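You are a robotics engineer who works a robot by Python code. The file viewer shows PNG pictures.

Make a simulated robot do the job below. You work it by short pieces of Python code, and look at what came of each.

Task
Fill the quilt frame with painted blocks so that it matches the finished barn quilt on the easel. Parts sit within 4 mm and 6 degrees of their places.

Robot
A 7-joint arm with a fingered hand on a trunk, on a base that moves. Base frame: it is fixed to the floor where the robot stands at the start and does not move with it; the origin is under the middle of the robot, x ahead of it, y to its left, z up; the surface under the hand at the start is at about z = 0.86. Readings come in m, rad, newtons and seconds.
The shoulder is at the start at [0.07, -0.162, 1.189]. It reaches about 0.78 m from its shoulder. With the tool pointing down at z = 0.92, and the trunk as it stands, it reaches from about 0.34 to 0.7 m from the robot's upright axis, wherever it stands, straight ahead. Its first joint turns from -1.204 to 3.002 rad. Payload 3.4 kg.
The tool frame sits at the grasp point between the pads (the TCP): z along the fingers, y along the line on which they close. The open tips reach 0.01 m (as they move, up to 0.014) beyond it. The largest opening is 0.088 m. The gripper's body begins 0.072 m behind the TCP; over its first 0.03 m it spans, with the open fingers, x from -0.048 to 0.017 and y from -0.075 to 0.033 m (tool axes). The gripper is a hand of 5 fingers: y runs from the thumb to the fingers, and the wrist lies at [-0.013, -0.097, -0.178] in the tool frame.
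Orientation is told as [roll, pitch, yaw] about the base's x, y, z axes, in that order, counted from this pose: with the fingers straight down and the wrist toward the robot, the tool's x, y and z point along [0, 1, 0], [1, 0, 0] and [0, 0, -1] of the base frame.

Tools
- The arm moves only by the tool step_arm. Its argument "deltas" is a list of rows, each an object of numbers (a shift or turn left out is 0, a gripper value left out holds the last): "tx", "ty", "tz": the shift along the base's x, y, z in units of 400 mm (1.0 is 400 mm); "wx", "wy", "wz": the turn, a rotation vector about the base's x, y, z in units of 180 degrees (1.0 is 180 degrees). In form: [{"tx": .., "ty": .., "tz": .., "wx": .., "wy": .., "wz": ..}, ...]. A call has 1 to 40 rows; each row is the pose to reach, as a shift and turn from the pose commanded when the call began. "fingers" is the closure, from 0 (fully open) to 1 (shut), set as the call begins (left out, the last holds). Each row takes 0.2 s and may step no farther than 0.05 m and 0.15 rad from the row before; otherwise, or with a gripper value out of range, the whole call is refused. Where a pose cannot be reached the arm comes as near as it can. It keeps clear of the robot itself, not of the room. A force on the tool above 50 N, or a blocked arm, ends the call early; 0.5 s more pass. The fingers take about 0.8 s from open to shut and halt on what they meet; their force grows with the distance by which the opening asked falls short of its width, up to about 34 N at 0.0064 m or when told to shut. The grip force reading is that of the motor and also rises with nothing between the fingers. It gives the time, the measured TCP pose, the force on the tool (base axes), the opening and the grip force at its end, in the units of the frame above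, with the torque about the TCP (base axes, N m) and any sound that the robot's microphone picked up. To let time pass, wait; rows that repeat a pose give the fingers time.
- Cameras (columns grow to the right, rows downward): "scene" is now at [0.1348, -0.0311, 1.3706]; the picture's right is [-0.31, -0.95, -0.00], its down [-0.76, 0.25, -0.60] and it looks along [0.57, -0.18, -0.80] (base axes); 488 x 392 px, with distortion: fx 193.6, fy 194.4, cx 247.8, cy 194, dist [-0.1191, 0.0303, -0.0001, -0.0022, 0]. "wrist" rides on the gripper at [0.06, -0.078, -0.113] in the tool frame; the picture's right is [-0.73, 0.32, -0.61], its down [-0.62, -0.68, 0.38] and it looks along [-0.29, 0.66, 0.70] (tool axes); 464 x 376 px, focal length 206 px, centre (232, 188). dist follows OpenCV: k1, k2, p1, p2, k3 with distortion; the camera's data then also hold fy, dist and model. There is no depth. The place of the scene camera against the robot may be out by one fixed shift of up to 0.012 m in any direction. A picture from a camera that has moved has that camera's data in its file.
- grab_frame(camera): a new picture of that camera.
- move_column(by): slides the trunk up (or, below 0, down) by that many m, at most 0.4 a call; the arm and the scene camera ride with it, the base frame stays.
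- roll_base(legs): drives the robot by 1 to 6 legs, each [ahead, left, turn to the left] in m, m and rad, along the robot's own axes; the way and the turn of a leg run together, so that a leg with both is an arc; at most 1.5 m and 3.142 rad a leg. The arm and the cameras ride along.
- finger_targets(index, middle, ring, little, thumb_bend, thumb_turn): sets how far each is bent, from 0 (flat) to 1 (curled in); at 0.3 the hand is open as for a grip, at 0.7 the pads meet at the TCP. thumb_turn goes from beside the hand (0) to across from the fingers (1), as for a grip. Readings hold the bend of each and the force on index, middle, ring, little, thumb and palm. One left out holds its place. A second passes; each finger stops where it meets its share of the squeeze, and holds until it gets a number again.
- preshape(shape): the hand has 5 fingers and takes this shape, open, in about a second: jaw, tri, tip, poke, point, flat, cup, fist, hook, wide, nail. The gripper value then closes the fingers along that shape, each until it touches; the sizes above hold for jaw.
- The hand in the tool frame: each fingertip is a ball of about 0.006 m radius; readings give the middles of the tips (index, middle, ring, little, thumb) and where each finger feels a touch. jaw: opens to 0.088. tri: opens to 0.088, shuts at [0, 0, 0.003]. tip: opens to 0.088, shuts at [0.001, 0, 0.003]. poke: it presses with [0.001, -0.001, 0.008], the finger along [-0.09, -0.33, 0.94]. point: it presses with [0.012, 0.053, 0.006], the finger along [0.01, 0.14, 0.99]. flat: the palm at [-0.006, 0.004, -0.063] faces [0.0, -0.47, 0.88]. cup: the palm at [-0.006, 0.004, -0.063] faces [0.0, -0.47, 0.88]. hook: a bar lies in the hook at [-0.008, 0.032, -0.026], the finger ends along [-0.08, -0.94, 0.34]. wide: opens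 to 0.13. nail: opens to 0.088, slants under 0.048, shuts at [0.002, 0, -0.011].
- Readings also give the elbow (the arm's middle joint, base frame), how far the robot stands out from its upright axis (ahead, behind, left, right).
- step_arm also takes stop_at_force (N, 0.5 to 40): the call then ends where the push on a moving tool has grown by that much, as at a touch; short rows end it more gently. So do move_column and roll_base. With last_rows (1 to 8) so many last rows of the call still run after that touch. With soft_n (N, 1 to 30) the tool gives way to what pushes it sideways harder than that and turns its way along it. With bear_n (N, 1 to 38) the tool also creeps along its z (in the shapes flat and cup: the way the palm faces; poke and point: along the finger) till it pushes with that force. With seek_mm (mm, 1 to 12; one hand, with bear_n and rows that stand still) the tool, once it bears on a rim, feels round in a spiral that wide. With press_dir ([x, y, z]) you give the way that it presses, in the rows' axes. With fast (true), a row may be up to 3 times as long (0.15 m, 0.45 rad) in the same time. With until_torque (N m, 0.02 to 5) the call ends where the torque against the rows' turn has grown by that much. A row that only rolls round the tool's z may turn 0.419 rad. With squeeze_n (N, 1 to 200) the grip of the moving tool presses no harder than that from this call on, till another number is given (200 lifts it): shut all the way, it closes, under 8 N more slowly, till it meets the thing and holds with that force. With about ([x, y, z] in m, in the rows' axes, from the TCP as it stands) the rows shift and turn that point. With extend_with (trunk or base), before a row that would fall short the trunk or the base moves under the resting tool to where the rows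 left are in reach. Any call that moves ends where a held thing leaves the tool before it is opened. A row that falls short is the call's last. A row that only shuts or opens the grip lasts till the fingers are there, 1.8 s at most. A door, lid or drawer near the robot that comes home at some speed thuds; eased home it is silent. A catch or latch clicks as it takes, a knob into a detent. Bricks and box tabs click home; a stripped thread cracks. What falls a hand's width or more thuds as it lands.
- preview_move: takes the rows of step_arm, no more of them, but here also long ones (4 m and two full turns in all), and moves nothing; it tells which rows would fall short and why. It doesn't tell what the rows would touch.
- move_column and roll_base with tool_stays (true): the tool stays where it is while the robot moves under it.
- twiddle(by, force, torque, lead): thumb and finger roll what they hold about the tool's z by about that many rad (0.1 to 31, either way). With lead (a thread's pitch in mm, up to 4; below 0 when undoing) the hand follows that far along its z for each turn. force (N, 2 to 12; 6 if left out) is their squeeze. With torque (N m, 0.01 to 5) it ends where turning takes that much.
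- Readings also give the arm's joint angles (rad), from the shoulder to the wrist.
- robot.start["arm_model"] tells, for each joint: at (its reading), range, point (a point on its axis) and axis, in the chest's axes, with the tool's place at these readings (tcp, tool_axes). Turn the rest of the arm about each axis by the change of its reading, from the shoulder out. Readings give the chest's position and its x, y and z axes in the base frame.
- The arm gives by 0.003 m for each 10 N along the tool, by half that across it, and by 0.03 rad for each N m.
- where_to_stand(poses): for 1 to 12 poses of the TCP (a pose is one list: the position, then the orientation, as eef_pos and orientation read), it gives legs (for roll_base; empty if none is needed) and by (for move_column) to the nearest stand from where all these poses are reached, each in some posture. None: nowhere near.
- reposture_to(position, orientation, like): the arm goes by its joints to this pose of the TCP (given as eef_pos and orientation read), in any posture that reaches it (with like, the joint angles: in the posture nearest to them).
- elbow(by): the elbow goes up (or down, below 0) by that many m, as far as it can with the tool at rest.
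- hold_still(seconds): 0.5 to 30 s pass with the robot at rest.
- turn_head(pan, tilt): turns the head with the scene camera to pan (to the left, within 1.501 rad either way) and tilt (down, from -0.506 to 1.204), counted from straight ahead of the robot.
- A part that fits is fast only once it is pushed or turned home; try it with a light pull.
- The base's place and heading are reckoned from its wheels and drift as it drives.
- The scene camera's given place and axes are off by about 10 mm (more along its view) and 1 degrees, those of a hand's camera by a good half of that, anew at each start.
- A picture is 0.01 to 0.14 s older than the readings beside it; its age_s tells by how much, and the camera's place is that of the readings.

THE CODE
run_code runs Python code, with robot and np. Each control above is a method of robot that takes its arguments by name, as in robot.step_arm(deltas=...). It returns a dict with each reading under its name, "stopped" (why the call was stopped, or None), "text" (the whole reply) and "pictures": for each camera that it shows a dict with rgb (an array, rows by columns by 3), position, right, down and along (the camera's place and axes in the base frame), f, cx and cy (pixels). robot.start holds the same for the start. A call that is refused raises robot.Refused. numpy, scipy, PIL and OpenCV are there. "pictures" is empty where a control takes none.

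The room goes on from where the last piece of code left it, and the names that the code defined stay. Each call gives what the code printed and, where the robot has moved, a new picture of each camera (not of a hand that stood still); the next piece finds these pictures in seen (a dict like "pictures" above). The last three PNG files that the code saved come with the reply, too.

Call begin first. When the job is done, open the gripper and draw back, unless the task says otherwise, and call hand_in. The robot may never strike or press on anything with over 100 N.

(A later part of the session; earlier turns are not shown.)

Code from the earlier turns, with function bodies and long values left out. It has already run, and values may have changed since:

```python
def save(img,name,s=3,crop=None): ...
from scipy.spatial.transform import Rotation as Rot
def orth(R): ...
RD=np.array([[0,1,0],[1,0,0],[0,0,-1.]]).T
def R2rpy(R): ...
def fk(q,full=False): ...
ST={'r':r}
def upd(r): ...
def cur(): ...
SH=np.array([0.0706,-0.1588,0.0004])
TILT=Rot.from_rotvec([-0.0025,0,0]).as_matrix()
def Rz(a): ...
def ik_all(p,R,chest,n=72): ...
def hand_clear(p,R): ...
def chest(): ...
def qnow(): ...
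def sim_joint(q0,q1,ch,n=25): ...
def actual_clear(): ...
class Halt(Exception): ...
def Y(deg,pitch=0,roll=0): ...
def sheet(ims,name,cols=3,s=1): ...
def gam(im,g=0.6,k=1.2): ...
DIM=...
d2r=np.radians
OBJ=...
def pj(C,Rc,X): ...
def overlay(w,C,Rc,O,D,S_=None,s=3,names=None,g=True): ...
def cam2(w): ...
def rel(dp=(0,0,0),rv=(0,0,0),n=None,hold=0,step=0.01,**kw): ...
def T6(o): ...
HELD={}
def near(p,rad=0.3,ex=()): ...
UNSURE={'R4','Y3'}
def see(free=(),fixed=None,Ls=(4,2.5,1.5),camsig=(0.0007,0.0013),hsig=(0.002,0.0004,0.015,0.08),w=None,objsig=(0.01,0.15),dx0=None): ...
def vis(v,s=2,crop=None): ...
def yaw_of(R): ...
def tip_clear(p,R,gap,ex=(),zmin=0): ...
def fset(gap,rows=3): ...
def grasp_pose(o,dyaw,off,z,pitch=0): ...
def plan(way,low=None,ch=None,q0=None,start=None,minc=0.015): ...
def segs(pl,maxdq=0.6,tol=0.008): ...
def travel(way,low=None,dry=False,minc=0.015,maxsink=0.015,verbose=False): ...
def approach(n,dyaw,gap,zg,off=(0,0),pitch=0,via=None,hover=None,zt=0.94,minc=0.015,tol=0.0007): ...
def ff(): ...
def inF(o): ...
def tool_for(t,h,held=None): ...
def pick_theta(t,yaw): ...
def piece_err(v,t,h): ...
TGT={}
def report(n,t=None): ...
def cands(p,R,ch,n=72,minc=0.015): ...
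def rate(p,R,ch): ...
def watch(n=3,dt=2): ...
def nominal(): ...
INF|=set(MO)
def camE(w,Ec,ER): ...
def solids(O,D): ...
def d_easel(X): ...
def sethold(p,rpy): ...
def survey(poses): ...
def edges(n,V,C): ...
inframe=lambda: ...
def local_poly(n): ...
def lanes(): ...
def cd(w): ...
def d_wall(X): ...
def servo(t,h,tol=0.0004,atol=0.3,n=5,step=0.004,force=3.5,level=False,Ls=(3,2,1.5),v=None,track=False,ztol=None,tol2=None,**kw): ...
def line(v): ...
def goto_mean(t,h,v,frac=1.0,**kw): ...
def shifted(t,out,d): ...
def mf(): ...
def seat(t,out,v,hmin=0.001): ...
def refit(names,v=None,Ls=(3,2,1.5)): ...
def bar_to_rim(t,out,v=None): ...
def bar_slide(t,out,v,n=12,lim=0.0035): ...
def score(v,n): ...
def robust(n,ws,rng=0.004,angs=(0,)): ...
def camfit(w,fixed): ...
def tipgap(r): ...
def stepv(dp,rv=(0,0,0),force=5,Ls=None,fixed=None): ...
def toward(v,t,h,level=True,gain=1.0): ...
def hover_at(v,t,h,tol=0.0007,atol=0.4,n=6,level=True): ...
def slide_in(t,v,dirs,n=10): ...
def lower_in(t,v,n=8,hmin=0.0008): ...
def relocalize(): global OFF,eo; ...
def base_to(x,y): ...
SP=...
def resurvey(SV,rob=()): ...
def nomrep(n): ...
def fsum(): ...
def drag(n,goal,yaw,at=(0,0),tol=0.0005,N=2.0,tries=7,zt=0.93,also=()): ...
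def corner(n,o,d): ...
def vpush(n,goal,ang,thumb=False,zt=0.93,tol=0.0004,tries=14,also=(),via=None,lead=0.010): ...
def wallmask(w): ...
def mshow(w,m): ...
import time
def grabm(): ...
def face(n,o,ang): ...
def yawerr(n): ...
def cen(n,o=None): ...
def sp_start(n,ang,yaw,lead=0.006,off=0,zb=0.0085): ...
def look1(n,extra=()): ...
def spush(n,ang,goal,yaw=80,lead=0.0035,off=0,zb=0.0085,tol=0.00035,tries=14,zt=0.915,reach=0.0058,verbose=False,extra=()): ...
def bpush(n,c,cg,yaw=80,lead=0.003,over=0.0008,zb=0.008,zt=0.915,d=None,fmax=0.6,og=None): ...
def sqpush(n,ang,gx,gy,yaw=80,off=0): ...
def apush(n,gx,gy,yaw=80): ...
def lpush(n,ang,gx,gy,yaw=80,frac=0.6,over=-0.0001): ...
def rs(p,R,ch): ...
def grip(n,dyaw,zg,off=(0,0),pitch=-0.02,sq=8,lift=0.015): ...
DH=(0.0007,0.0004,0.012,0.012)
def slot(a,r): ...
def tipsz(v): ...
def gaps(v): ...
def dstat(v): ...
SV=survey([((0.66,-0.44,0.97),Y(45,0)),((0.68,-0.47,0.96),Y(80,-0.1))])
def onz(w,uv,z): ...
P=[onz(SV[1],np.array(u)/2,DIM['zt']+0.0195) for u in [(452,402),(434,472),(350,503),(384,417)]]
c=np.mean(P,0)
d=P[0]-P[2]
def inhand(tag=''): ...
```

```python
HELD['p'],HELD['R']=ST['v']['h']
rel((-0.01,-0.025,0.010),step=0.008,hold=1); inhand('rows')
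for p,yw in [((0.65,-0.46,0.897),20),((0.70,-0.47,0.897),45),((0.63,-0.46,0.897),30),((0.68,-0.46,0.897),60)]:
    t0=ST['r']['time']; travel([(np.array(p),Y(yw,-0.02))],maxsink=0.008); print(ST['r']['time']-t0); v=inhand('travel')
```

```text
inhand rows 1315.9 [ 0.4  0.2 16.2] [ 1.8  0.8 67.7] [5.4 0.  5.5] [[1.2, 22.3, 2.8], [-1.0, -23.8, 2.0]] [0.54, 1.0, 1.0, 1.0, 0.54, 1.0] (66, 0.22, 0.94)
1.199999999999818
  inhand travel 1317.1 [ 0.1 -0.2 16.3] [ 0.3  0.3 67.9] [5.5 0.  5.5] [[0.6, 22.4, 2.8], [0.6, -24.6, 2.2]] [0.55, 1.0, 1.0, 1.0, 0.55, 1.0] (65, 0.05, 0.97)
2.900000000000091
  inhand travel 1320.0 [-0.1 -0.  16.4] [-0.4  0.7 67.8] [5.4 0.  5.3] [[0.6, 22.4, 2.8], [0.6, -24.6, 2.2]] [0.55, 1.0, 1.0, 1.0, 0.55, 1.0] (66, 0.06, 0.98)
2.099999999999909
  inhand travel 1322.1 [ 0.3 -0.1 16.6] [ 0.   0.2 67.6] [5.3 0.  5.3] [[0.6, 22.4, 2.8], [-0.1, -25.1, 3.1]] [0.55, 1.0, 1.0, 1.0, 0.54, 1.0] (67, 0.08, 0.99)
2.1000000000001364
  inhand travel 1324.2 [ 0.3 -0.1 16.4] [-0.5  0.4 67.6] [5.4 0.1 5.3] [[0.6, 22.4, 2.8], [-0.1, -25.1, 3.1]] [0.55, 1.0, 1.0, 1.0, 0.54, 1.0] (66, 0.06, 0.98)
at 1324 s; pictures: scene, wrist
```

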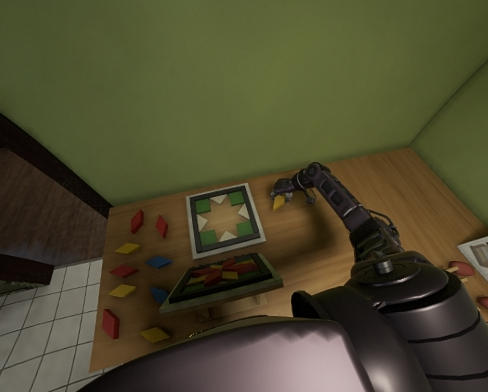

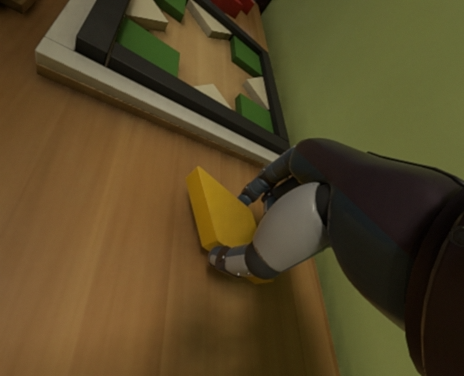

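```python
def chk(zmax=None):
    v=see(hsig=(0.002,0.0015,0.04,0.04),Ls=(4,2.5,1.5)); n=HELD['n']; depth=DIM['h'+n[0]]-(v['h'][0][2]-0.003)
    print('  chk',(v['h'][0]*1000).round(1),np.degrees(Rot.from_matrix(RD@v['h'][1]).as_euler('xyz')).round(1),ff(),'depth %.1f'%(depth*1000),v['info'].get(n))
    if ff()[2]<2 or depth<0.0042: raise Halt('grip doubtful')
    if v['info'].get(n,(0,0,0))[2]>0.85: HELD['p']=(HELD['p']+v['h'][0])/2; HELD['R']=orth(HELD['R']+v['h'][1])
    return v
def carry2(t,via=(),zt=0.928,minc=0.015):
    p,R=tool_for(t,0); pc,Rc=cur()
    way=([(np.r_[pc[:2],zt],Rc)] if pc[2]<zt-0.006 else [])+[(np.array(a,float),b) for a,b in via]+[(np.r_[p[:2],zt],R)]
    pl=plan(way,(p,R),minc=minc); sg=segs(pl)
    if max(s['sink'] for s in sg)>0.007 or min(s['clear'] for s in sg)<minc-0.005: raise Halt('joint path unsafe %s'%[(round(s['dq'],2),round(s['sink'],3),round(s['clear'],3)) for s in sg])
    for i,s in enumerate(sg):
        if s['dq']<0.004: continue
        r=upd(robot.reposture_to(position=s['p'].tolist(),orientation=R2rpy(s['R']).tolist(),like=s['q'].tolist()))
        if r['stopped'] or np.linalg.norm(cur()[0]-s['p'])>0.008 or abs(qnow()-s['q']).max()>0.7: raise Halt(f"travel {r['stopped']} {qnow()} {s['q']}")
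        v=chk()
    return v
sethold((0.2,-0.1,16.4),(-0.2,0.4,67.7))
A=202.5; t=pick_theta(slot(A,53.9),132); ST['t']=t; out=np.array([np.cos(d2r(A)+OBJ['F'][2]),np.sin(d2r(A)+OBJ['F'][2])])
carry2(shifted(t,out,-0.004),via=[((0.65,-0.33,0.928),Y(95,-0.02))])
v=servo(shifted(t,out,-0.004),0.016,tol=0.0008,atol=0.5,step=0.008,hsig=DH); dstat(v)
save(vis(v,2),'v.png',1)
```

```text
  chk [ 0.2  0.2 16.6] [-0.7  0.5 67.4] [5.3 0.1 5.2] depth 5.9 (66, 0.12, 0.95)
  chk [ 0.2 -0.2 16.2] [-0.3  0.1 68. ] [5.2 0.1 5.1] depth 6.3 (67, 0.12, 0.99)
  chk [ 0.4 -0.2 16.2] [-0.1  0.1 67.8] [5.1 0.  5.3] depth 6.3 (66, 0.1, 0.98)
  chk [ 0.4  0.3 16.4] [-0.4  0.  67.7] [5.1 0.  5.1] depth 6.1 (66, 0.16, 0.95)
  servo h=16.0 [ -0.1  -0.6 -24.3] 0.0 tilt [-0.2 -0.2] hand [ 0.4  0.2 16.3] (66, 0.13, 0.95) [5.1 0.  5.1] [0.3, -0.4, 0.1]
  servo h=16.0 [-0.3  0.6 -0.4] -0.02 tilt [ 0.  -0.2] hand [ 0.4  0.  16.2] (66, 0.12, 0.91) [5.1 0.1 5.1] [0.2, 0.7, -0.9]
   tips clear [12.4, 23.6] gaps {'G1': 3.7, 'T1': 1.7, 'K2': 4.2} h 16.4
at 1331 s; pictures: scene, wrist, v.png
```

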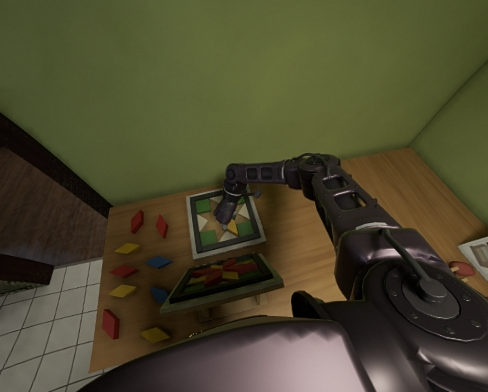

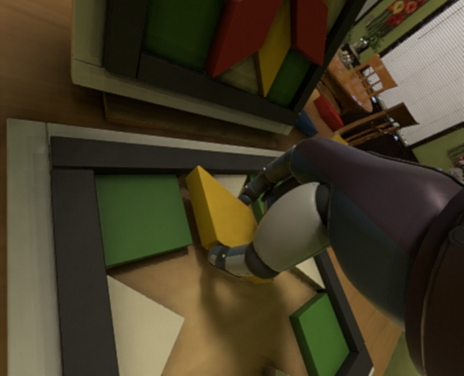

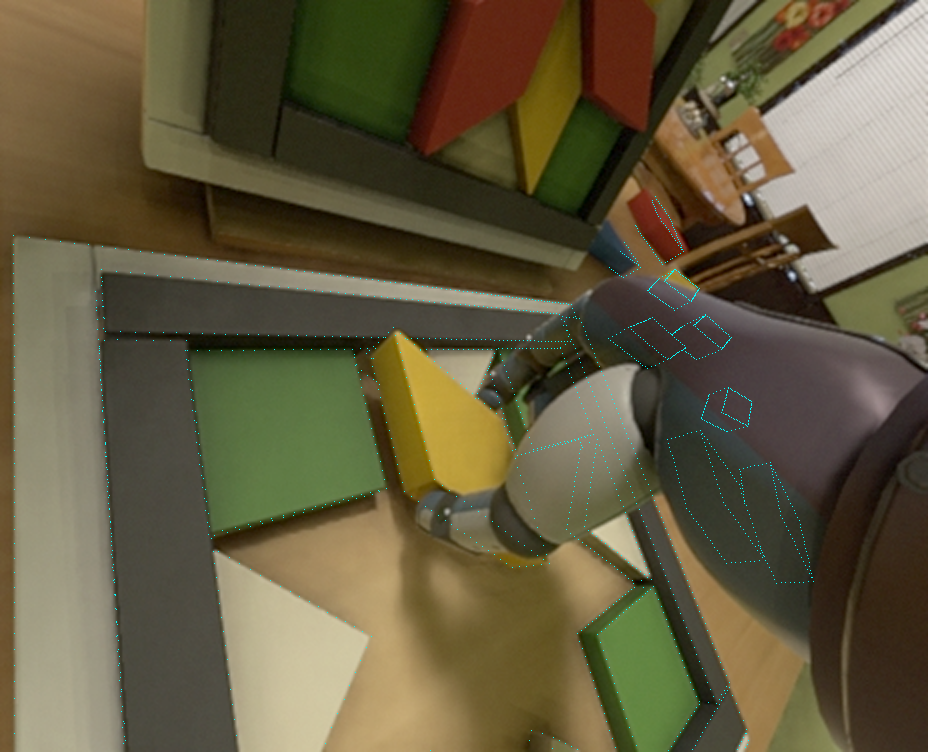

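```python
v=servo(shifted(t,out,-0.004),0.0055,tol=0.0007,atol=0.5,step=0.004,hsig=DH,v=v); dstat(v)
if not v.get('stopped'):
    v=servo(t,0.005,tol=0.00035,tol2=0.0005,atol=0.4,step=0.002,hsig=DH,v=v,n=7); dstat(v)
save(vis(v,2),'v.png',1)
```

```text
servo h=5.5 [ -0.3   0.6 -10.9] -0.02 tilt [ 0.  -0.2] hand [ 0.4  0.  16.2] (66, 0.12, 0.91) [5.1 0.1 5.1] [0.2, 0.7, -0.9]
  STOP stopped in row 6: the force on the tool changed by as much as was asked; the commanded pose now lies on the row's line, as far along as the tool got [-0.9, 0.2, 1.4] [-0.7  0.1 -0.4]
   tips clear [1.9, 13.1] gaps {'G1': 3.0, 'T1': 2.9, 'K2': 5.6} h 5.9
at 1333 s; pictures: scene, wrist, v.png
```

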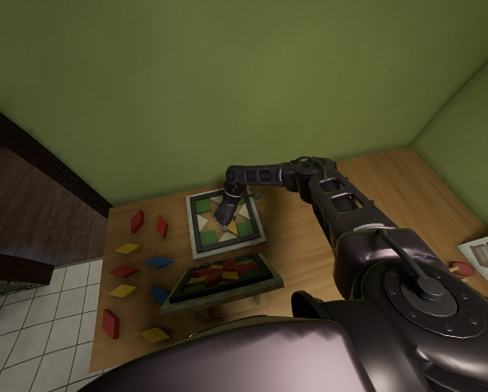

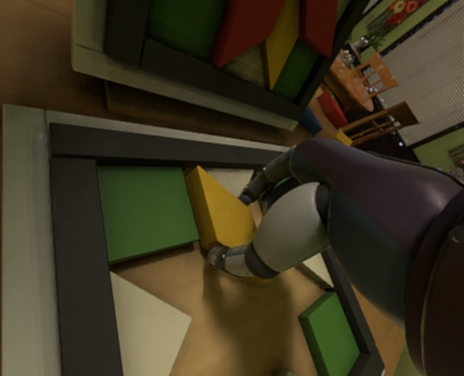

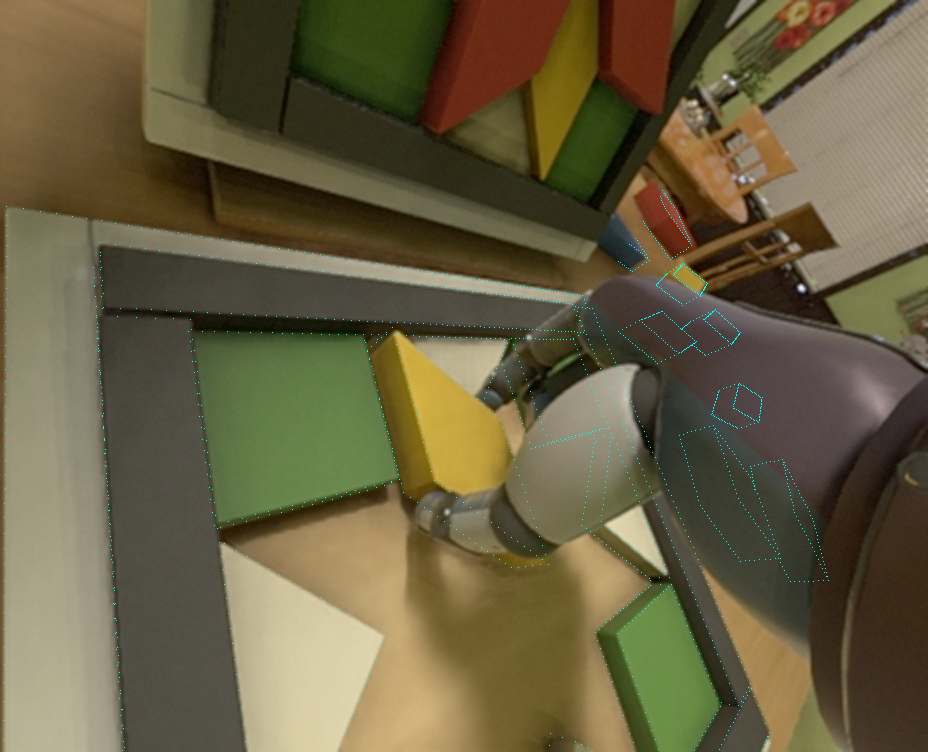

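```python
F=mf(); print(F,ST['r']['finger forces'],ST['r'].get('touch'),ST['r']['fingertips'])
rel((0,0,0.0015),n=1,hold=2); F=mf(); v=see(hsig=DH); dstat(v); print(F,ST['r']['finger forces'],ST['r'].get('touch'))
```

```text
[-0.27 -0.17  0.42] [5.9, 0.0, 0.1, 0.0, 5.5, 0.0] [[-0.0003, 0.0183, 0.0029], None, None, None, [-0.0002, -0.02, 0.0025]] [[-0.0007, 0.021, 0.0028], [-0.0067, -0.0017, -0.0484], [-0.0208, -0.0035, -0.0551], [-0.031, -0.0054, -0.059], [-0.0001, -0.0251, 0.0031]]
   tips clear [2.5, 13.8] gaps {'G1': 2.7, 'T1': 3.2, 'K2': 5.6} h 6.6
[ 0.09  0.03 -0.79] [5.5, 0.0, 0.0, 0.0, 5.5, 0.0] [[0.0002, 0.0177, 0.0033], None, None, None, [0.0009, -0.0206, 0.0033]]
at 1335 s; pictures: scene, wrist
```

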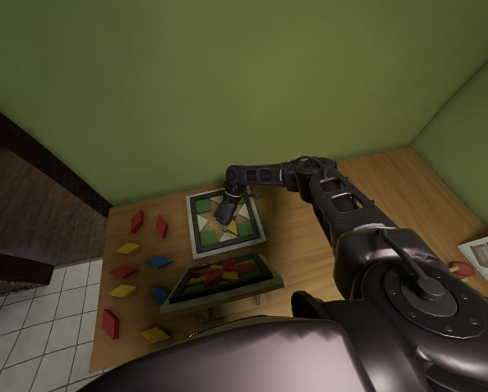

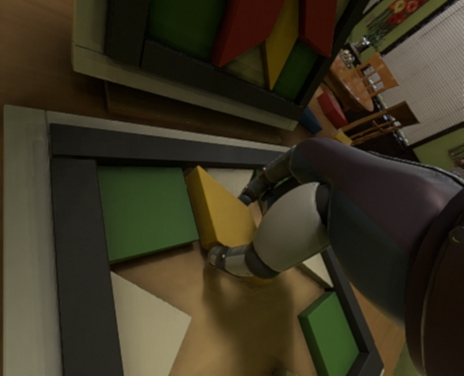

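```python
v=servo(t,0.0072,tol=0.00035,tol2=0.0005,atol=0.4,step=0.002,hsig=DH,v=v,n=7,ztol=0.0006); dstat(v); print(mf())
```

```text
servo h=7.2 [ 4.6 -0.6  0.6] -0.41 tilt [ 1.  -0.6] hand [ 0.8 -0.6 16.2] (69, 0.17, 0.96) [5.5 0.  5.5] [0.7, 0.4, -0.4]
  servo h=7.2 [ 1.1  0.1 -0.3] -0.26 tilt [0.7 0. ] hand [ 0.5 -0.6 16.4] (64, 0.11, 0.98) [5.1 0.  5.2] [-0.2, -0.2, -1.1]
  servo h=7.2 [-0.8  0.8 -0.1] 0.26 tilt [-0.3  0.1] hand [-0.1  0.1 16.5] (68, 0.17, 0.91) [5.6 0.1 5.4] [-0.4, 0.6, 1.2]
  servo h=7.2 [1.3 0.2 0.4] 0.45 tilt [-0.3  0.2] hand [-0.3  0.1 16.5] (69, 0.18, 0.87) [5.5 0.  5.5] [-0.2, -0.3, -0.3]
  servo h=7.2 [ 0.4 -0.1 -0.6] 0.12 tilt [-1.4  0.7] hand [-0.8  0.4 16.6] (70, 0.46, 0.73) [5.7 0.1 5.5] [0.4, 0.2, -0.2]
  servo h=7.2 [-1.2 -0.6  0.4] -0.05 tilt [ 0.2 -0.2] hand [ 0.1 -0.1 16.4] (48, 0.11, 0.88) [5.6 0.  5.6] [0.5, 1.7, -0.2]
  servo h=7.2 [-0.2  0.6 -0.2] -0.12 tilt [ 0.1 -0.1] hand [ 0.1 -0.1 16.4] (68, 0.06, 0.91) [5.7 0.1 5.6] [0.4, 1.3, -0.5]
  servo h=7.2 [-0.3  0.2 -0.6] 0.01 tilt [-0.3  0. ] hand [-0.2  0.1 16.5] (68, 0.19, 0.9) [5.7 0.1 5.6] [-0.9, 0.7, -0.5]
   tips clear [4.0, 16.3] gaps {'G1': 1.8, 'T1': 0.5, 'K2': 0.6} h 7.8
[ 0.2  -0.2  -0.09]
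at 1343 s; pictures: scene, wrist
```

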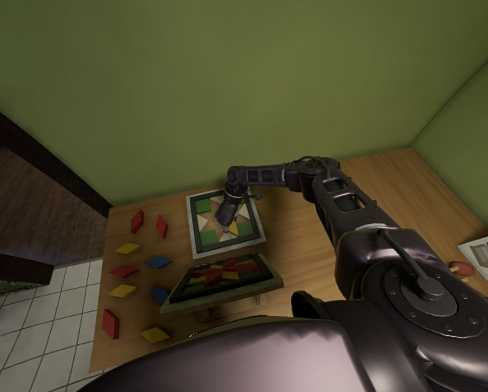

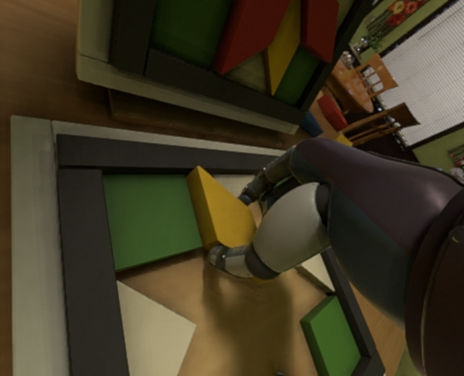

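```python
def letgo(t,extra=0.006,lift=0.025):
    n=HELD['n']; r=upd(robot.step_arm(deltas=[{}]*4,fingers=1.0,squeeze_n=1.5)); v=see(hsig=(0.001,0.003,0.02,0.015),Ls=(4,2.5,1.5)); dstat(v); print('  eased',ff(),(piece_err(v,t,0)[0]*1000).round(1))
    po,Ro=T6(v['O'][n]); r=fset(0.0387+extra,rows=4); print('  sound',[l for l in r['text'].split('\n') if 'sound' in l or 'heard' in l])
    OBJ[n]=np.r_[po[:2],np.arctan2(Ro[1,0],Ro[0,0])]; INF.add(n); HELD.clear(); TGT[n]=t
    v=see([n],Ls=(4,2.5,1.5)); OBJ[n]=v['O'][n]; print(' released',report(n),v['info'].get(n),ff(),ST['r']['force']); a=vis(v,3,(120,120,340,330))
    r=rel((0,0,lift),step=0.004,hold=1,stop_at_force=4)
    v=see([n],Ls=(3,2,1.5)); OBJ[n]=v['O'][n]; print(' lifted',r['stopped'],report(n),v['info'].get(n)); print(nomrep(n))
    save(np.hstack([a,vis(v,3,(120,120,340,330))]),'put.png',1); return v
v=letgo(t)
```

```text
tips clear [3.1, 15.2] gaps {'G1': 2.7, 'T1': -0.1, 'K2': 0.6} h 6.5
  eased [1.6 0.1 1.7] [ 0.3 -1.  -6.5]
  sound []
 released Y4: in frame [-49.8 -20.3] err [0.01 0.31] mm -0.68 deg (45, 0.08, 1.0) [0.1 0.1 0. ] [-0.9, 0.3, 0.0]
 lifted None Y4: in frame [-49.5 -20.2] err [0.28 0.45] mm -0.64 deg (59, 0.13, 0.86)
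Y4 at [-49.5 -20.2] off nominal [-1.7 -0.4] |1.8| mm -0.6 deg
at 1348 s; pictures: scene, wrist, put.png
```

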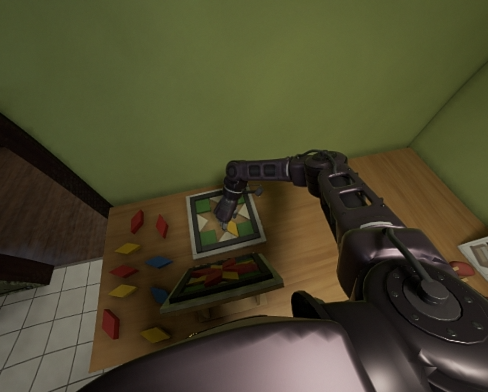

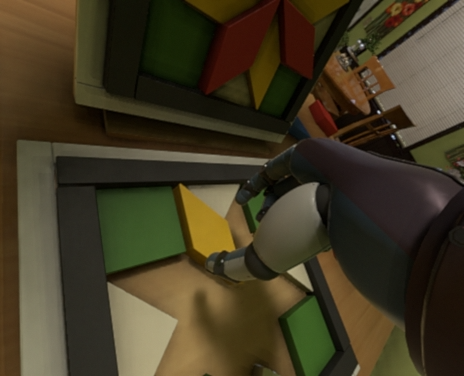

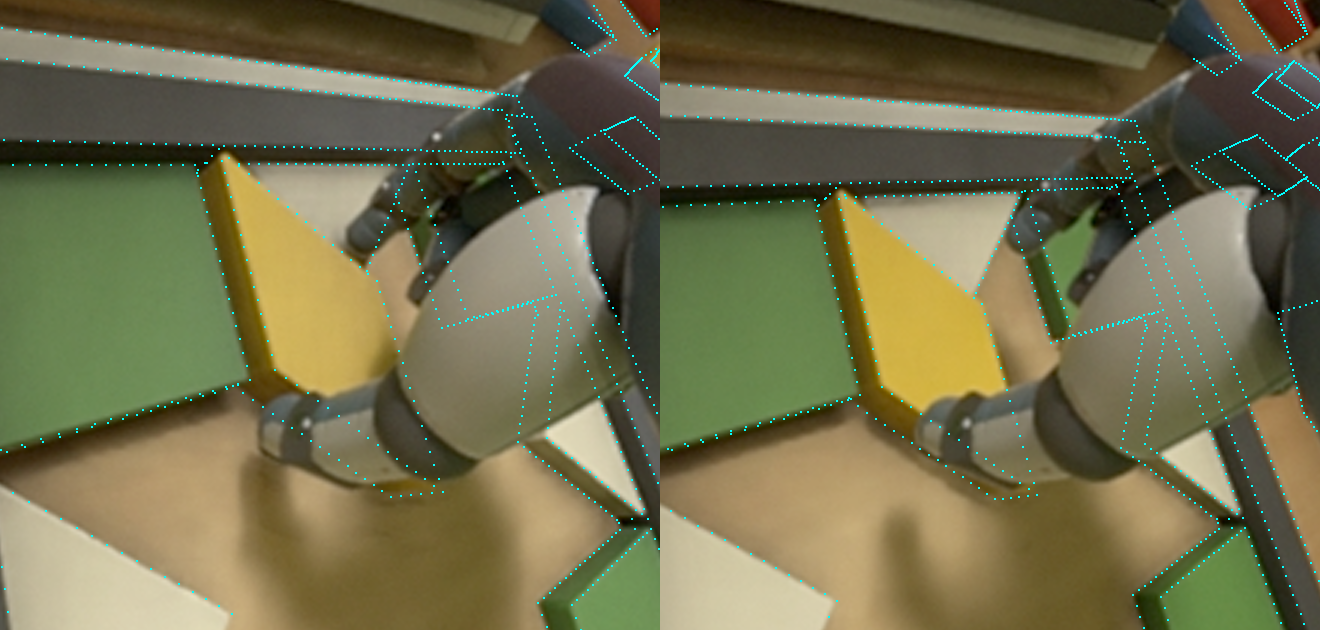

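```python
SV=survey([SP[1],SP[3],SP[5]]); resurvey(SV)
def base_clear(q,c0,c1,n=12):
    o=np.array([sim_joint(q,q,np.asarray(c0)+(np.asarray(c1)-c0)*s,2)[0] for s in np.linspace(0,1,n)]); return o[:,3:].min(0).round(3)
c0=chest()
for p,yw in [((0.73,-0.25,0.95),87),((0.73,-0.25,0.97),60),((0.74,-0.27,1.0),45),((0.72,-0.22,1.0),75)]:
    Q,c=cands(np.array(p),Y(yw,-0.02),c0)
    res=[(min(base_clear(q,c0,[0.14,c0[1],c0[2]]).min(),base_clear(q,np.array([0.14,c0[1],c0[2]]),[0.14,0.08,c0[2]]).min()),round(float(cc_),2),q.round(2).tolist()) for q,cc_ in zip(Q,c)]
    print(p,yw,sorted(res)[-2:])
print(qnow())
```

```text
2.5 3039 mad 0.143
2 3027 mad 0.143
1.5 3040 mad 0.139
F [ 0.6861 -0.2319 -0.0464]
Y4 at [-49.6 -19.8] off nominal [-1.8 -0. ] |1.8| mm -0.6 deg 231 0.14
G1 at [-69.  -69.2] off nominal [-1.4 -1.6] |2.1| mm -0.1 deg 207 0.24
G2 at [-69.3  68.4] off nominal [-1.7  0.8] |1.9| mm -0.1 deg 188 0.23
G3 at [69.3 69. ] off nominal [1.7 1.4] |2.2| mm 0.1 deg 169 0.14
G4 at [ 69.1 -68.9] off nominal [ 1.5 -1.3] |2.0| mm 0.2 deg 34 0.17
T1 at [-76.8   0.2] off nominal [-1.   0.3] |1.0| mm -0.7 deg 176 0.15
T2 at [77.8  0.5] off nominal [2.  0.5] |2.1| mm 0.2 deg 49 0.05
T3 at [  0.  -77.5] off nominal [ 0.  -1.7] |1.7| mm -0.2 deg 161 0.14
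T4 at [-0.  77.7] off nominal [-0.1  1.9] |1.9| mm 0.1 deg 111 0.07
K1 at [ -9.2 106.6] off nominal [0.8 1. ] |1.3| mm 0.0 deg 344 0.13
K2 at [-106.8   -9.7] off nominal [-1.2  0.3] |1.2| mm -0.0 deg 417 0.18
K3 at [106.3   9.7] off nominal [ 0.7 -0.3] |0.7| mm -0.1 deg 131 0.11
K4 at [   9.8 -106.6] off nominal [-0.2 -1. ] |1.0| mm 0.2 deg 288 0.21
(0.73, -0.25, 0.95) 87 [(np.float64(0.058), 0.09, [1.37, 0.46, -2.17, 1.17, 2.62, -0.58, -1.53]), (np.float64(0.058), 0.51, [1.41, 0.44, -2.26, 1.17, 2.76, -0.55, -1.62])]
(0.73, -0.25, 0.97) 60 [(np.float64(0.069), 0.31, [1.5, 0.53, -2.3, 1.5, 1.78, -0.14, -0.27]), (np.float64(0.069), 0.6, [1.54, 0.5, -2.39, 1.5, 2.03, -0.08, -0.46])]
(0.74, -0.27, 1.0) 45 [(np.float64(0.057), 0.55, [1.65, 0.55, -2.43, 1.64, 0.58, -0.19, 1.21]), (np.float64(0.057), 0.94, [1.69, 0.5, -2.51, 1.64, 0.29, -0.16, 1.57])]
(0.72, -0.22, 1.0) 75 [(np.float64(0.083), 0.1, [1.55, 0.49, -2.26, 1.49, 2.33, -0.3, -0.94]), (np.float64(0.083), 0.26, [1.6, 0.45, -2.35, 1.49, 2.56, -0.26, -1.12])]
[ 1.134  0.457 -1.658  1.433  0.871 -1.1    1.176]
at 1357 s; pictures: scene, wrist
```

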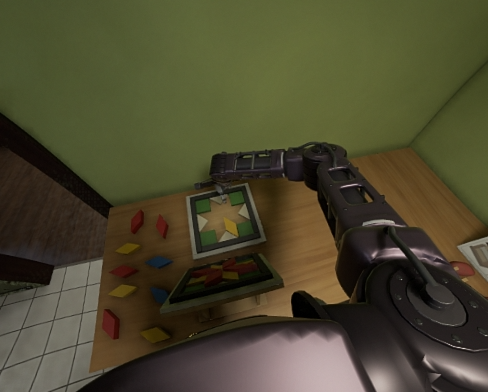

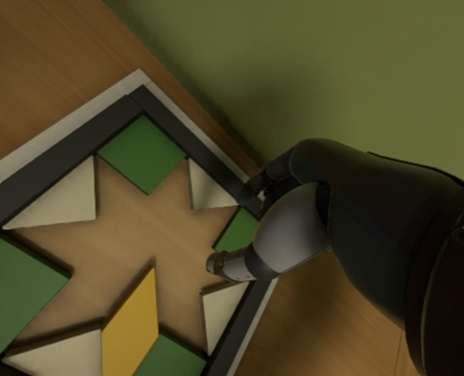

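```python
travel([(np.array([0.72,-0.22,1.0]),Y(75,-0.02))]); print(qnow(),actual_clear())
c0=chest(); q=qnow()
cl=min(base_clear(q,c0,[0.14,c0[1],c0[2]]).min(),base_clear(q,np.array([0.14,c0[1],c0[2]]),[0.14,0.08,c0[2]]).min()); print(cl)
if cl>0.045:
    base_to(0.14,c0[1]); base_to(0.14,0.08); v=relocalize(); save(vis(v,2),'v.png',1); print(actual_clear())
```

```text
[ 1.08   0.606 -1.468  1.492  1.534 -0.771 -0.586] (np.float64(0.15557835543664555), np.float64(0.1756310586682282), np.float64(0.08404628892319041))
0.075
None [0.1362, -0.1868, -0.001] [ 0.1408 -0.1868  1.3659] [1.0, -0.0001, -0.0016]
stopped in leg 1: the robot was blocked (the scanner: something stands in the base's way); the commanded pose is now the measured one [0.1341, 0.0375, 0.001] [0.1386 0.0362 1.364 ] [1.0, 0.0029, -0.0009]
Traceback (most recent call last):
  File "code136", line 5, in <module>
    base_to(0.14,c0[1]); base_to(0.14,0.08); v=relocalize(); save(vis(v,2),'v.png',1); print(actual_clear())
                         ~~~~~~~^^^^^^^^^^^
  File "code95", line 16, in base_to
    if r['stopped']: raise Halt(r['stopped'])
                     ^^^^^^^^^^^^^^^^^^^^^^^^
Halt: stopped in leg 1: the robot was blocked (the scanner: something stands in the base's way); the commanded pose is now the measured one
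at 1370 s; pictures: scene, wrist
```

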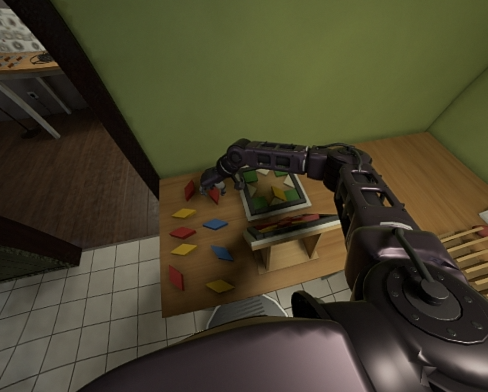

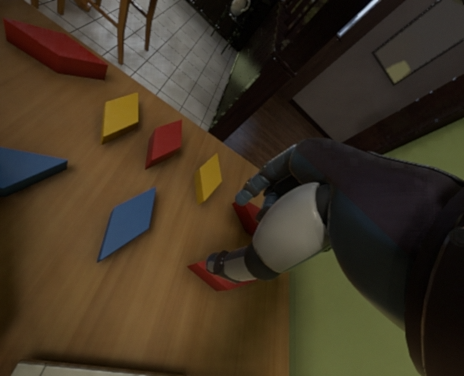

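```python
v=relocalize(); print(SH,TILT.round(3),ST['r']['stands out'])
RH=np.eye(3); _fk0=fk; _ik0=ik_all
def fk(q,full=False):
    o=_fk0(q,True); p,R,pts,ax=RH@o[0],RH@o[1],o[2]@RH.T,o[3]@RH.T
    return (p,R,pts,ax) if full else (p,R)
def ik_all(p,R,chest,n=72):
    Q,E,Wp,m=_ik0(RH.T@(np.asarray(p)-chest),RH.T@R,np.zeros(3),n)
    return Q,E@RH.T+chest,RH@Wp+chest,m
def arm_clear(E,Wp,chest):
    t=np.linspace(0,1,12)[None,:,None]; E=np.atleast_2d(E); S=chest+RH@SH
    F=E[:,None]+(Wp-E[:,None])*t; U=S+(E[:,None]-S)*t
    rad=np.linspace(0.065,0.048,12)
    return np.minimum((d_easel(F)-rad).min(1),(d_easel(U)-0.065).min(1))
def cost(p,R,ch):
    if min(hand_clear(p,R))<0.015: return 9
    o=[]
    for z in (p[2],0.93):
        Q,c=cands(np.r_[p[:2],z],R,np.array(ch)); o.append(c.min() if len(c) else 9)
    return max(o)
def table(ch):
    P={};S={}
    for n in ['Y1','Y2','Y3','R1','R2','R3','R4']:
        for dy in (67.5,-67.5,112.5,-112.5):
            p,R=grasp_pose(OBJ[n],dy,(0,0),0.876 if n[0]=='Y' else 0.883,-0.02); P.setdefault((n,int(np.sign((dy+90)%180-90))),[]).append((round(float(cost(p,R,ch)),2),round(np.degrees(yaw_of(R))),dy))
    for a in (22.5,112.5,292.5,-22.5,67.5,157.5,247.5):
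        t=slot(a,53)
        for dy in (67.5,-67.5,112.5,-112.5):
            p,R=grasp_pose(t,dy,(0,0),0.893,-0.02); S.setdefault((a,int(np.sign((dy+90)%180-90))),[]).append((round(float(cost(p,R,ch)),2),round(np.degrees(yaw_of(R))),dy))
    return {k:min(x) for k,x in P.items()},{k:min(x) for k,x in S.items()}
import itertools
def assign(P,S):
    out=[]
    for ns,sl in ((['Y1','Y2','Y3'],(22.5,112.5,292.5)),(['R1','R2','R3','R4'],(-22.5,67.5,157.5,247.5))):
        b=None
        for pm in itertools.permutations(sl):
            it=[min((P[n,g][0]+S[a,g][0],n,a,P[n,g],S[a,g]) for g in (1,-1)) for n,a in zip(ns,pm)]; c=sum(i[0] for i in it)
            if b is None or c<b[0]: b=(c,it)
        out+=b[1]
    return out
res=[]; t0=time.time()
for x,y in [(0.19,-0.045),(0.16,0.0),(0.13,0.035),(0.10,0.08),(0.21,-0.09)]:
    for hd in (0,15,30,45,60):
        for z in (1.335,1.39):
            RH=Rz(d2r(hd)); A_=assign(*table((x,y,z))); res.append((round(sum(i[0] for i in A_),2),x,y,hd,z,A_))
RH=np.eye(3); res.sort(key=lambda r:r[0]); print(time.time()-t0)
for r_ in res[:10]: print(r_[:5],[round(i[0],2) for i in r_[5]])
for i in res[0][5]: print(i)
```

```text
reloc [-0.  -2.4  0.8] [-0.06  0.21 -0.08] {'B2': (64, 0.1, 1.0), 'R3': (53, 0.21, 0.79), 'F': (19, 0.08, 1.0), 'R2': (19, 0.11, 1.0), 'Y2': (40, 0.17, 0.97), 'Y1': (41, 0.16, 0.93), 'R1': (14, 0.15, 0.93), 'B1': (27, 0.22, 0.96)}
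map moved
[ 0.0706 -0.1588  0.0004] [[ 1.    -0.     0.   ]
 [ 0.     1.     0.002]
 [-0.    -0.002  1.   ]] [0.557, 0.261, 0.261, 0.384]
7.862473249435425
(0.2, 0.16, 0.0, 45, 1.39) [0.02, 0.0, 0.13, 0.0, 0.01, 0.01, 0.03]
(0.29, 0.21, -0.09, 30, 1.335) [0.02, 0.0, 0.16, 0.0, 0.0, 0.0, 0.11]
(0.29, 0.21, -0.09, 45, 1.39) [0.09, 0.0, 0.09, 0.0, 0.0, 0.11, 0.0]
(0.46, 0.13, 0.035, 45, 1.335) [0.0, 0.16, 0.2, 0.0, 0.02, 0.02, 0.06]
(0.47, 0.19, -0.045, 45, 1.39) [0.13, 0.0, 0.14, 0.0, 0.0, 0.18, 0.02]
(0.52, 0.19, -0.045, 30, 1.39) [0.09, 0.0, 0.21, 0.01, 0.0, 0.17, 0.04]
(0.55, 0.16, 0.0, 45, 1.335) [0.01, 0.29, 0.1, 0.0, 0.0, 0.02, 0.13]
(0.55, 0.13, 0.035, 45, 1.39) [0.0, 0.17, 0.19, 0.04, 0.01, 0.04, 0.1]
(0.57, 0.19, -0.045, 30, 1.335) [0.09, 0.0, 0.19, 0.03, 0.03, 0.21, 0.02]
(0.58, 0.16, 0.0, 30, 1.39) [0.0, 0.11, 0.23, 0.01, 0.04, 0.11, 0.08]
(0.02, 'Y1', 112.5, (0.0, 21, -67.5), (0.02, -138, 112.5))
(0.0, 'Y2', 22.5, (0.0, 156, 67.5), (0.0, -93, -112.5))
(0.13, 'Y3', 292.5, (0.1, 179, 112.5), (0.03, 42, 112.5))
(0.0, 'R1', -22.5, (0.0, 43, 67.5), (0.0, 42, 67.5))
(0.01, 'R2', 67.5, (0.0, 115, 112.5), (0.01, -3, -67.5))
(0.01, 'R3', 247.5, (0.0, 149, 67.5), (0.01, -48, 67.5))
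(0.03, 'R4', 157.5, (0.03, 118, 112.5), (0.0, 87, -67.5))
at 1370 s; pictures: scene, wrist
```

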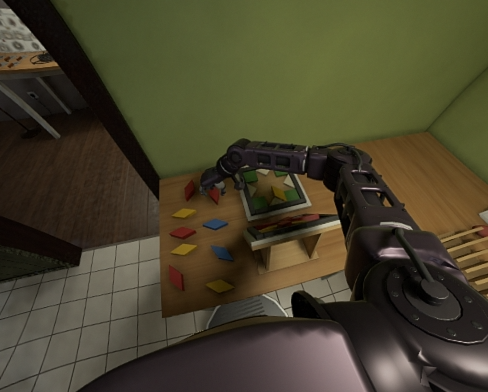

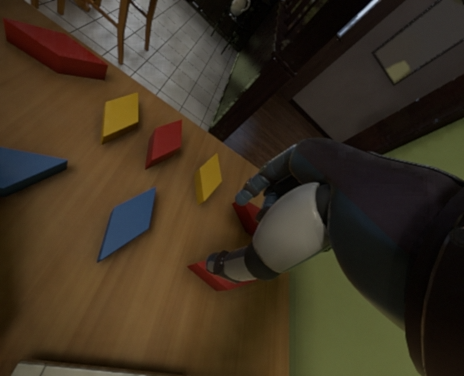

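```python
def table(ch,lo=-20,hi=160):
    P={};S={}
    for n in ['Y1','Y2','Y3','R1','R2','R3','R4']:
        for dy in (67.5,-67.5,112.5,-112.5):
            p,R=grasp_pose(OBJ[n],dy,(0,0),0.876 if n[0]=='Y' else 0.883,-0.02); yw=round(np.degrees(yaw_of(R)))
            P.setdefault((n,int(np.sign((dy+90)%180-90))),[]).append((round(float(cost(p,R,ch)),2) if lo<yw<hi else 9,yw,dy))
    for a in (22.5,112.5,292.5,-22.5,67.5,157.5,247.5):
        t=slot(a,53)
        for dy in (67.5,-67.5,112.5,-112.5):
            p,R=grasp_pose(t,dy,(0,0),0.893,-0.02); yw=round(np.degrees(yaw_of(R)))
            S.setdefault((a,int(np.sign((dy+90)%180-90))),[]).append((round(float(cost(p,R,ch)),2) if lo<yw<hi else 9,yw,dy))
    return {k:min(x) for k,x in P.items()},{k:min(x) for k,x in S.items()}
res=[]
for x,y in [(0.19,-0.045),(0.16,0.0),(0.13,0.035),(0.21,-0.09),(0.175,-0.02),(0.19,-0.09),(0.17,-0.06)]:
    for hd in (20,30,40,50):
        for z in (1.335,1.37,1.41):
            RH=Rz(d2r(hd)); PS=table((x,y,z)); A_=assign(*PS); res.append((round(sum(i[0] for i in A_),2),x,y,hd,z,A_,PS))
RH=np.eye(3); res.sort(key=lambda r:r[0])
for r_ in res[:10]: print(r_[:5],[round(i[0],2) for i in r_[5]])
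for i in res[0][5]: print(i)
print(res[0][6])
```

```text
(9.13, 0.21, -0.09, 30, 1.335) [0.02, 0.0, 9.0, 0.0, 0.0, 0.0, 0.11]
(9.14, 0.21, -0.09, 40, 1.41) [0.04, 0.0, 9.0, 0.0, 0.0, 0.08, 0.02]
(9.17, 0.19, -0.09, 30, 1.335) [0.01, 0.01, 9.0, 0.0, 0.03, 0.09, 0.03]
(9.19, 0.21, -0.09, 30, 1.37) [0.01, 0.05, 9.0, 0.0, 0.0, 0.09, 0.04]
(9.2, 0.21, -0.09, 50, 1.41) [0.05, 0.0, 9.08, 0.0, 0.0, 0.06, 0.01]
(9.2, 0.19, -0.09, 40, 1.41) [0.04, 0.0, 9.0, 0.01, 0.0, 0.11, 0.04]
(9.24, 0.21, -0.09, 40, 1.37) [0.04, 0.0, 9.01, 0.0, 0.0, 0.19, 0.0]
(9.26, 0.19, -0.045, 30, 1.37) [0.01, 0.0, 9.09, 0.0, 0.0, 0.02, 0.14]
(9.27, 0.19, -0.09, 40, 1.37) [0.04, 0.0, 9.01, 0.0, 0.0, 0.21, 0.01]
(9.27, 0.19, -0.09, 50, 1.41) [0.01, 0.0, 9.08, 0.0, 0.0, 0.16, 0.02]
(0.02, 'Y1', 112.5, (0.01, 21, -67.5), (0.01, 42, -67.5))
(0.0, 'Y2', 22.5, (0.0, 156, 67.5), (0.0, 87, 67.5))
(9.0, 'Y3', 292.5, (9, -46, -112.5), (0.0, -3, 67.5))
(0.0, 'R1', -22.5, (0.0, 88, 112.5), (0.0, 87, 112.5))
(0.0, 'R2', 157.5, (0.0, 115, 112.5), (0.0, 87, -67.5))
(0.0, 'R3', 67.5, (0.0, 149, 67.5), (0.0, 132, 67.5))
(0.11, 'R4', 247.5, (0.01, 118, 112.5), (0.1, -3, 112.5))
({('Y1', 1): (9, -24, -112.5), ('Y1', -1): (0.01, 21, -67.5), ('Y2', 1): (0.0, 156, 67.5), ('Y2', -1): (9, -159, 112.5), ('Y3', 1): (9, -46, -112.5), ('Y3', -1): (9.0, -1, -67.5), ('R1', 1): (0.0, 43, 67.5), ('R1', -1): (0.0, 88, 112.5), ('R2', 1): (0.0, 70, 67.5), ('R2', -1): (0.0, 115, 112.5), ('R3', 1): (0.0, 149, 67.5), ('R3', -1): (0.79, 14, -67.5), ('R4', 1): (0.5, 73, 67.5), ('R4', -1): (0.01, 118, 112.5)}, {(22.5, 1): (0.0, 87, 67.5), (22.5, -1): (9, -48, -67.5), (112.5, 1): (0.21, -3, -112.5), (112.5, -1): (0.01, 42, -67.5), (292.5, 1): (0.0, -3, 67.5), (292.5, -1): (0.01, 42, 112.5), (-22.5, 1): (0.01, 42, 67.5), (-22.5, -1): (0.0, 87, 112.5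), (67.5, 1): (0.0, 132, 67.5), (67.5, -1): (0.04, -3, -67.5), (157.5, 1): (0.05, 42, -112.5), (157.5, -1): (0.0, 87, -67.5), (247.5, 1): (0.12, 132, -112.5), (247.5, -1): (0.1, -3, 112.5)})
at 1370 s; pictures: none, as the robot has not moved
```

```python
print(chest())
for p,yw,pt in [((0.55,0.10,0.98),100,0),((0.52,0.12,0.98),115,0),((0.58,0.08,0.98),90,0),((0.5,0.15,0.98),80,0),((0.45,0.13,0.98),30,0),((0.42,0.10,0.98),10,0)]:
    print(p,yw,rs(np.array(p),Y(yw,pt),chest()),np.round(hand_clear(np.array(p),Y(yw,pt)),3))
    try: pl=travel([(np.array(p),Y(yw,pt))],dry=True)
    except Halt as e: print('   ',e)
```

```text
[0.1386 0.0362 1.364 ]
(0.55, 0.1, 0.98) 100 0.00 [0.073 0.238]
   [0.55 0.1  0.98] [ 1.15  0.41 -1.7   1.58  1.6  -0.75 -0.73] 0.23 0.0 0.073
  low [ 1.15  0.41 -1.7   1.58  1.6  -0.75 -0.73] 0.06
(0.52, 0.12, 0.98) 115 0.00 [0.077 0.247]
   [0.54  0.101 0.983] [ 1.15  0.39 -1.69  1.56  1.69 -0.82 -0.91] 0.32 0.0 0.074
   [0.52 0.12 0.98] [ 1.13  0.33 -1.68  1.55  1.68 -0.88 -0.96] 0.06 0.0 0.074
  low [ 1.13  0.33 -1.68  1.55  1.68 -0.88 -0.96] 0.09
(0.58, 0.08, 0.98) 90 0.00 [0.079 0.224]
   [0.58 0.08 0.98] [ 1.17  0.46 -1.71  1.55  1.57 -0.68 -0.61] 0.24 0.0 0.075
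  low [ 1.17  0.46 -1.71  1.55  1.57 -0.68 -0.61] 0.05
(0.5, 0.15, 0.98) 80 0.11 [0.095 0.325]
   [0.56  0.088 0.988] [ 1.15  0.5  -1.72  1.75  1.16 -0.65 -0.04] 0.54 0.0 0.068
   [0.5  0.15 0.98] [ 1.32  0.28 -2.03  1.83  0.81 -0.55  0.55] 0.6 0.0 0.068
   [0.5  0.15 0.98] [ 1.37  0.25 -2.1   1.83  0.77 -0.5   0.66] 0.1 0.0 0.073
  low [ 1.37  0.25 -2.1   1.83  0.77 -0.5   0.66] 0.43
(0.45, 0.13, 0.98) 30 1.56 [0.084 0.37 ]
   [0.615 0.022 0.997] [ 1.09  0.63 -1.55  1.64  1.32 -0.69 -0.25] 0.34 0.0 0.075
   [0.592 0.037 0.994] [ 1.12  0.63 -1.65  1.77  1.04 -0.66  0.15] 0.4 0.0 0.064
   [0.568 0.052 0.992] [ 1.16  0.61 -1.75  1.89  0.77 -0.7   0.55] 0.4 0.0 0.058
   [0.545 0.068 0.989] [ 1.19  0.56 -1.85  1.98  0.54 -0.79  0.9 ] 0.35 0.0 0.053
   [0.521 0.084 0.987] [ 1.21  0.48 -1.94  2.05  0.39 -0.93  1.19] 0.29 0.0 0.039
   [0.497 0.099 0.985] [ 1.29  0.36 -2.09  2.1   0.3  -1.06  1.51] 0.32 0.0 0.034
   [0.45 0.13 0.98] [ 1.39  0.02 -2.29  2.14  0.33 -1.33  2.04] 0.53 0.0 0.034
  low [ 1.39  0.02 -2.29  2.14  0.33 -1.33  2.04] 11.87
(0.42, 0.1, 0.98) 10 - [0.086 0.4  ]
    no posture at 12/18 [0.4419 0.0906 0.9819] yaw 17
at 1370 s; pictures: none, as the robot has not moved
```

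```python
SL=survey([((0.56,0.09,0.97),Y(92,0)),((0.52,0.12,0.96),Y(115,0)),((0.5,0.15,0.97),Y(90,0.0))])
for w in SL: print(camfit(w,[n for n in OBJ if n not in UNSURE and n not in INF])['info'])
sheet([overlay(w,*cam2(w),OBJ,DIM,s=2) for w in SL],'sv.png',2)
```

```text
{'B2': (42, 0.13, 0.98), 'R3': (47, 0.57, 0.53), 'Y2': (44, 0.19, 0.95), 'Y1': (12, 0.37, 0.75), 'R1': (74, 0.24, 0.82), 'B1': (120, 0.14, 0.97)}
{'B2': (58, 0.15, 1.0), 'R3': (34, 0.58, 0.53), 'Y2': (49, 0.22, 1.0), 'Y1': (62, 0.28, 0.77), 'B1': (57, 0.14, 0.93)}
{'B2': (84, 0.25, 0.88), 'R3': (41, 0.74, 0.37), 'Y2': (54, 0.18, 0.94), 'Y1': (79, 0.19, 0.78), 'R1': (12, 0.11, 1.0), 'B1': (4, 0.09, 0.75)}
at 1377 s; pictures: scene, wrist, sv.png
```

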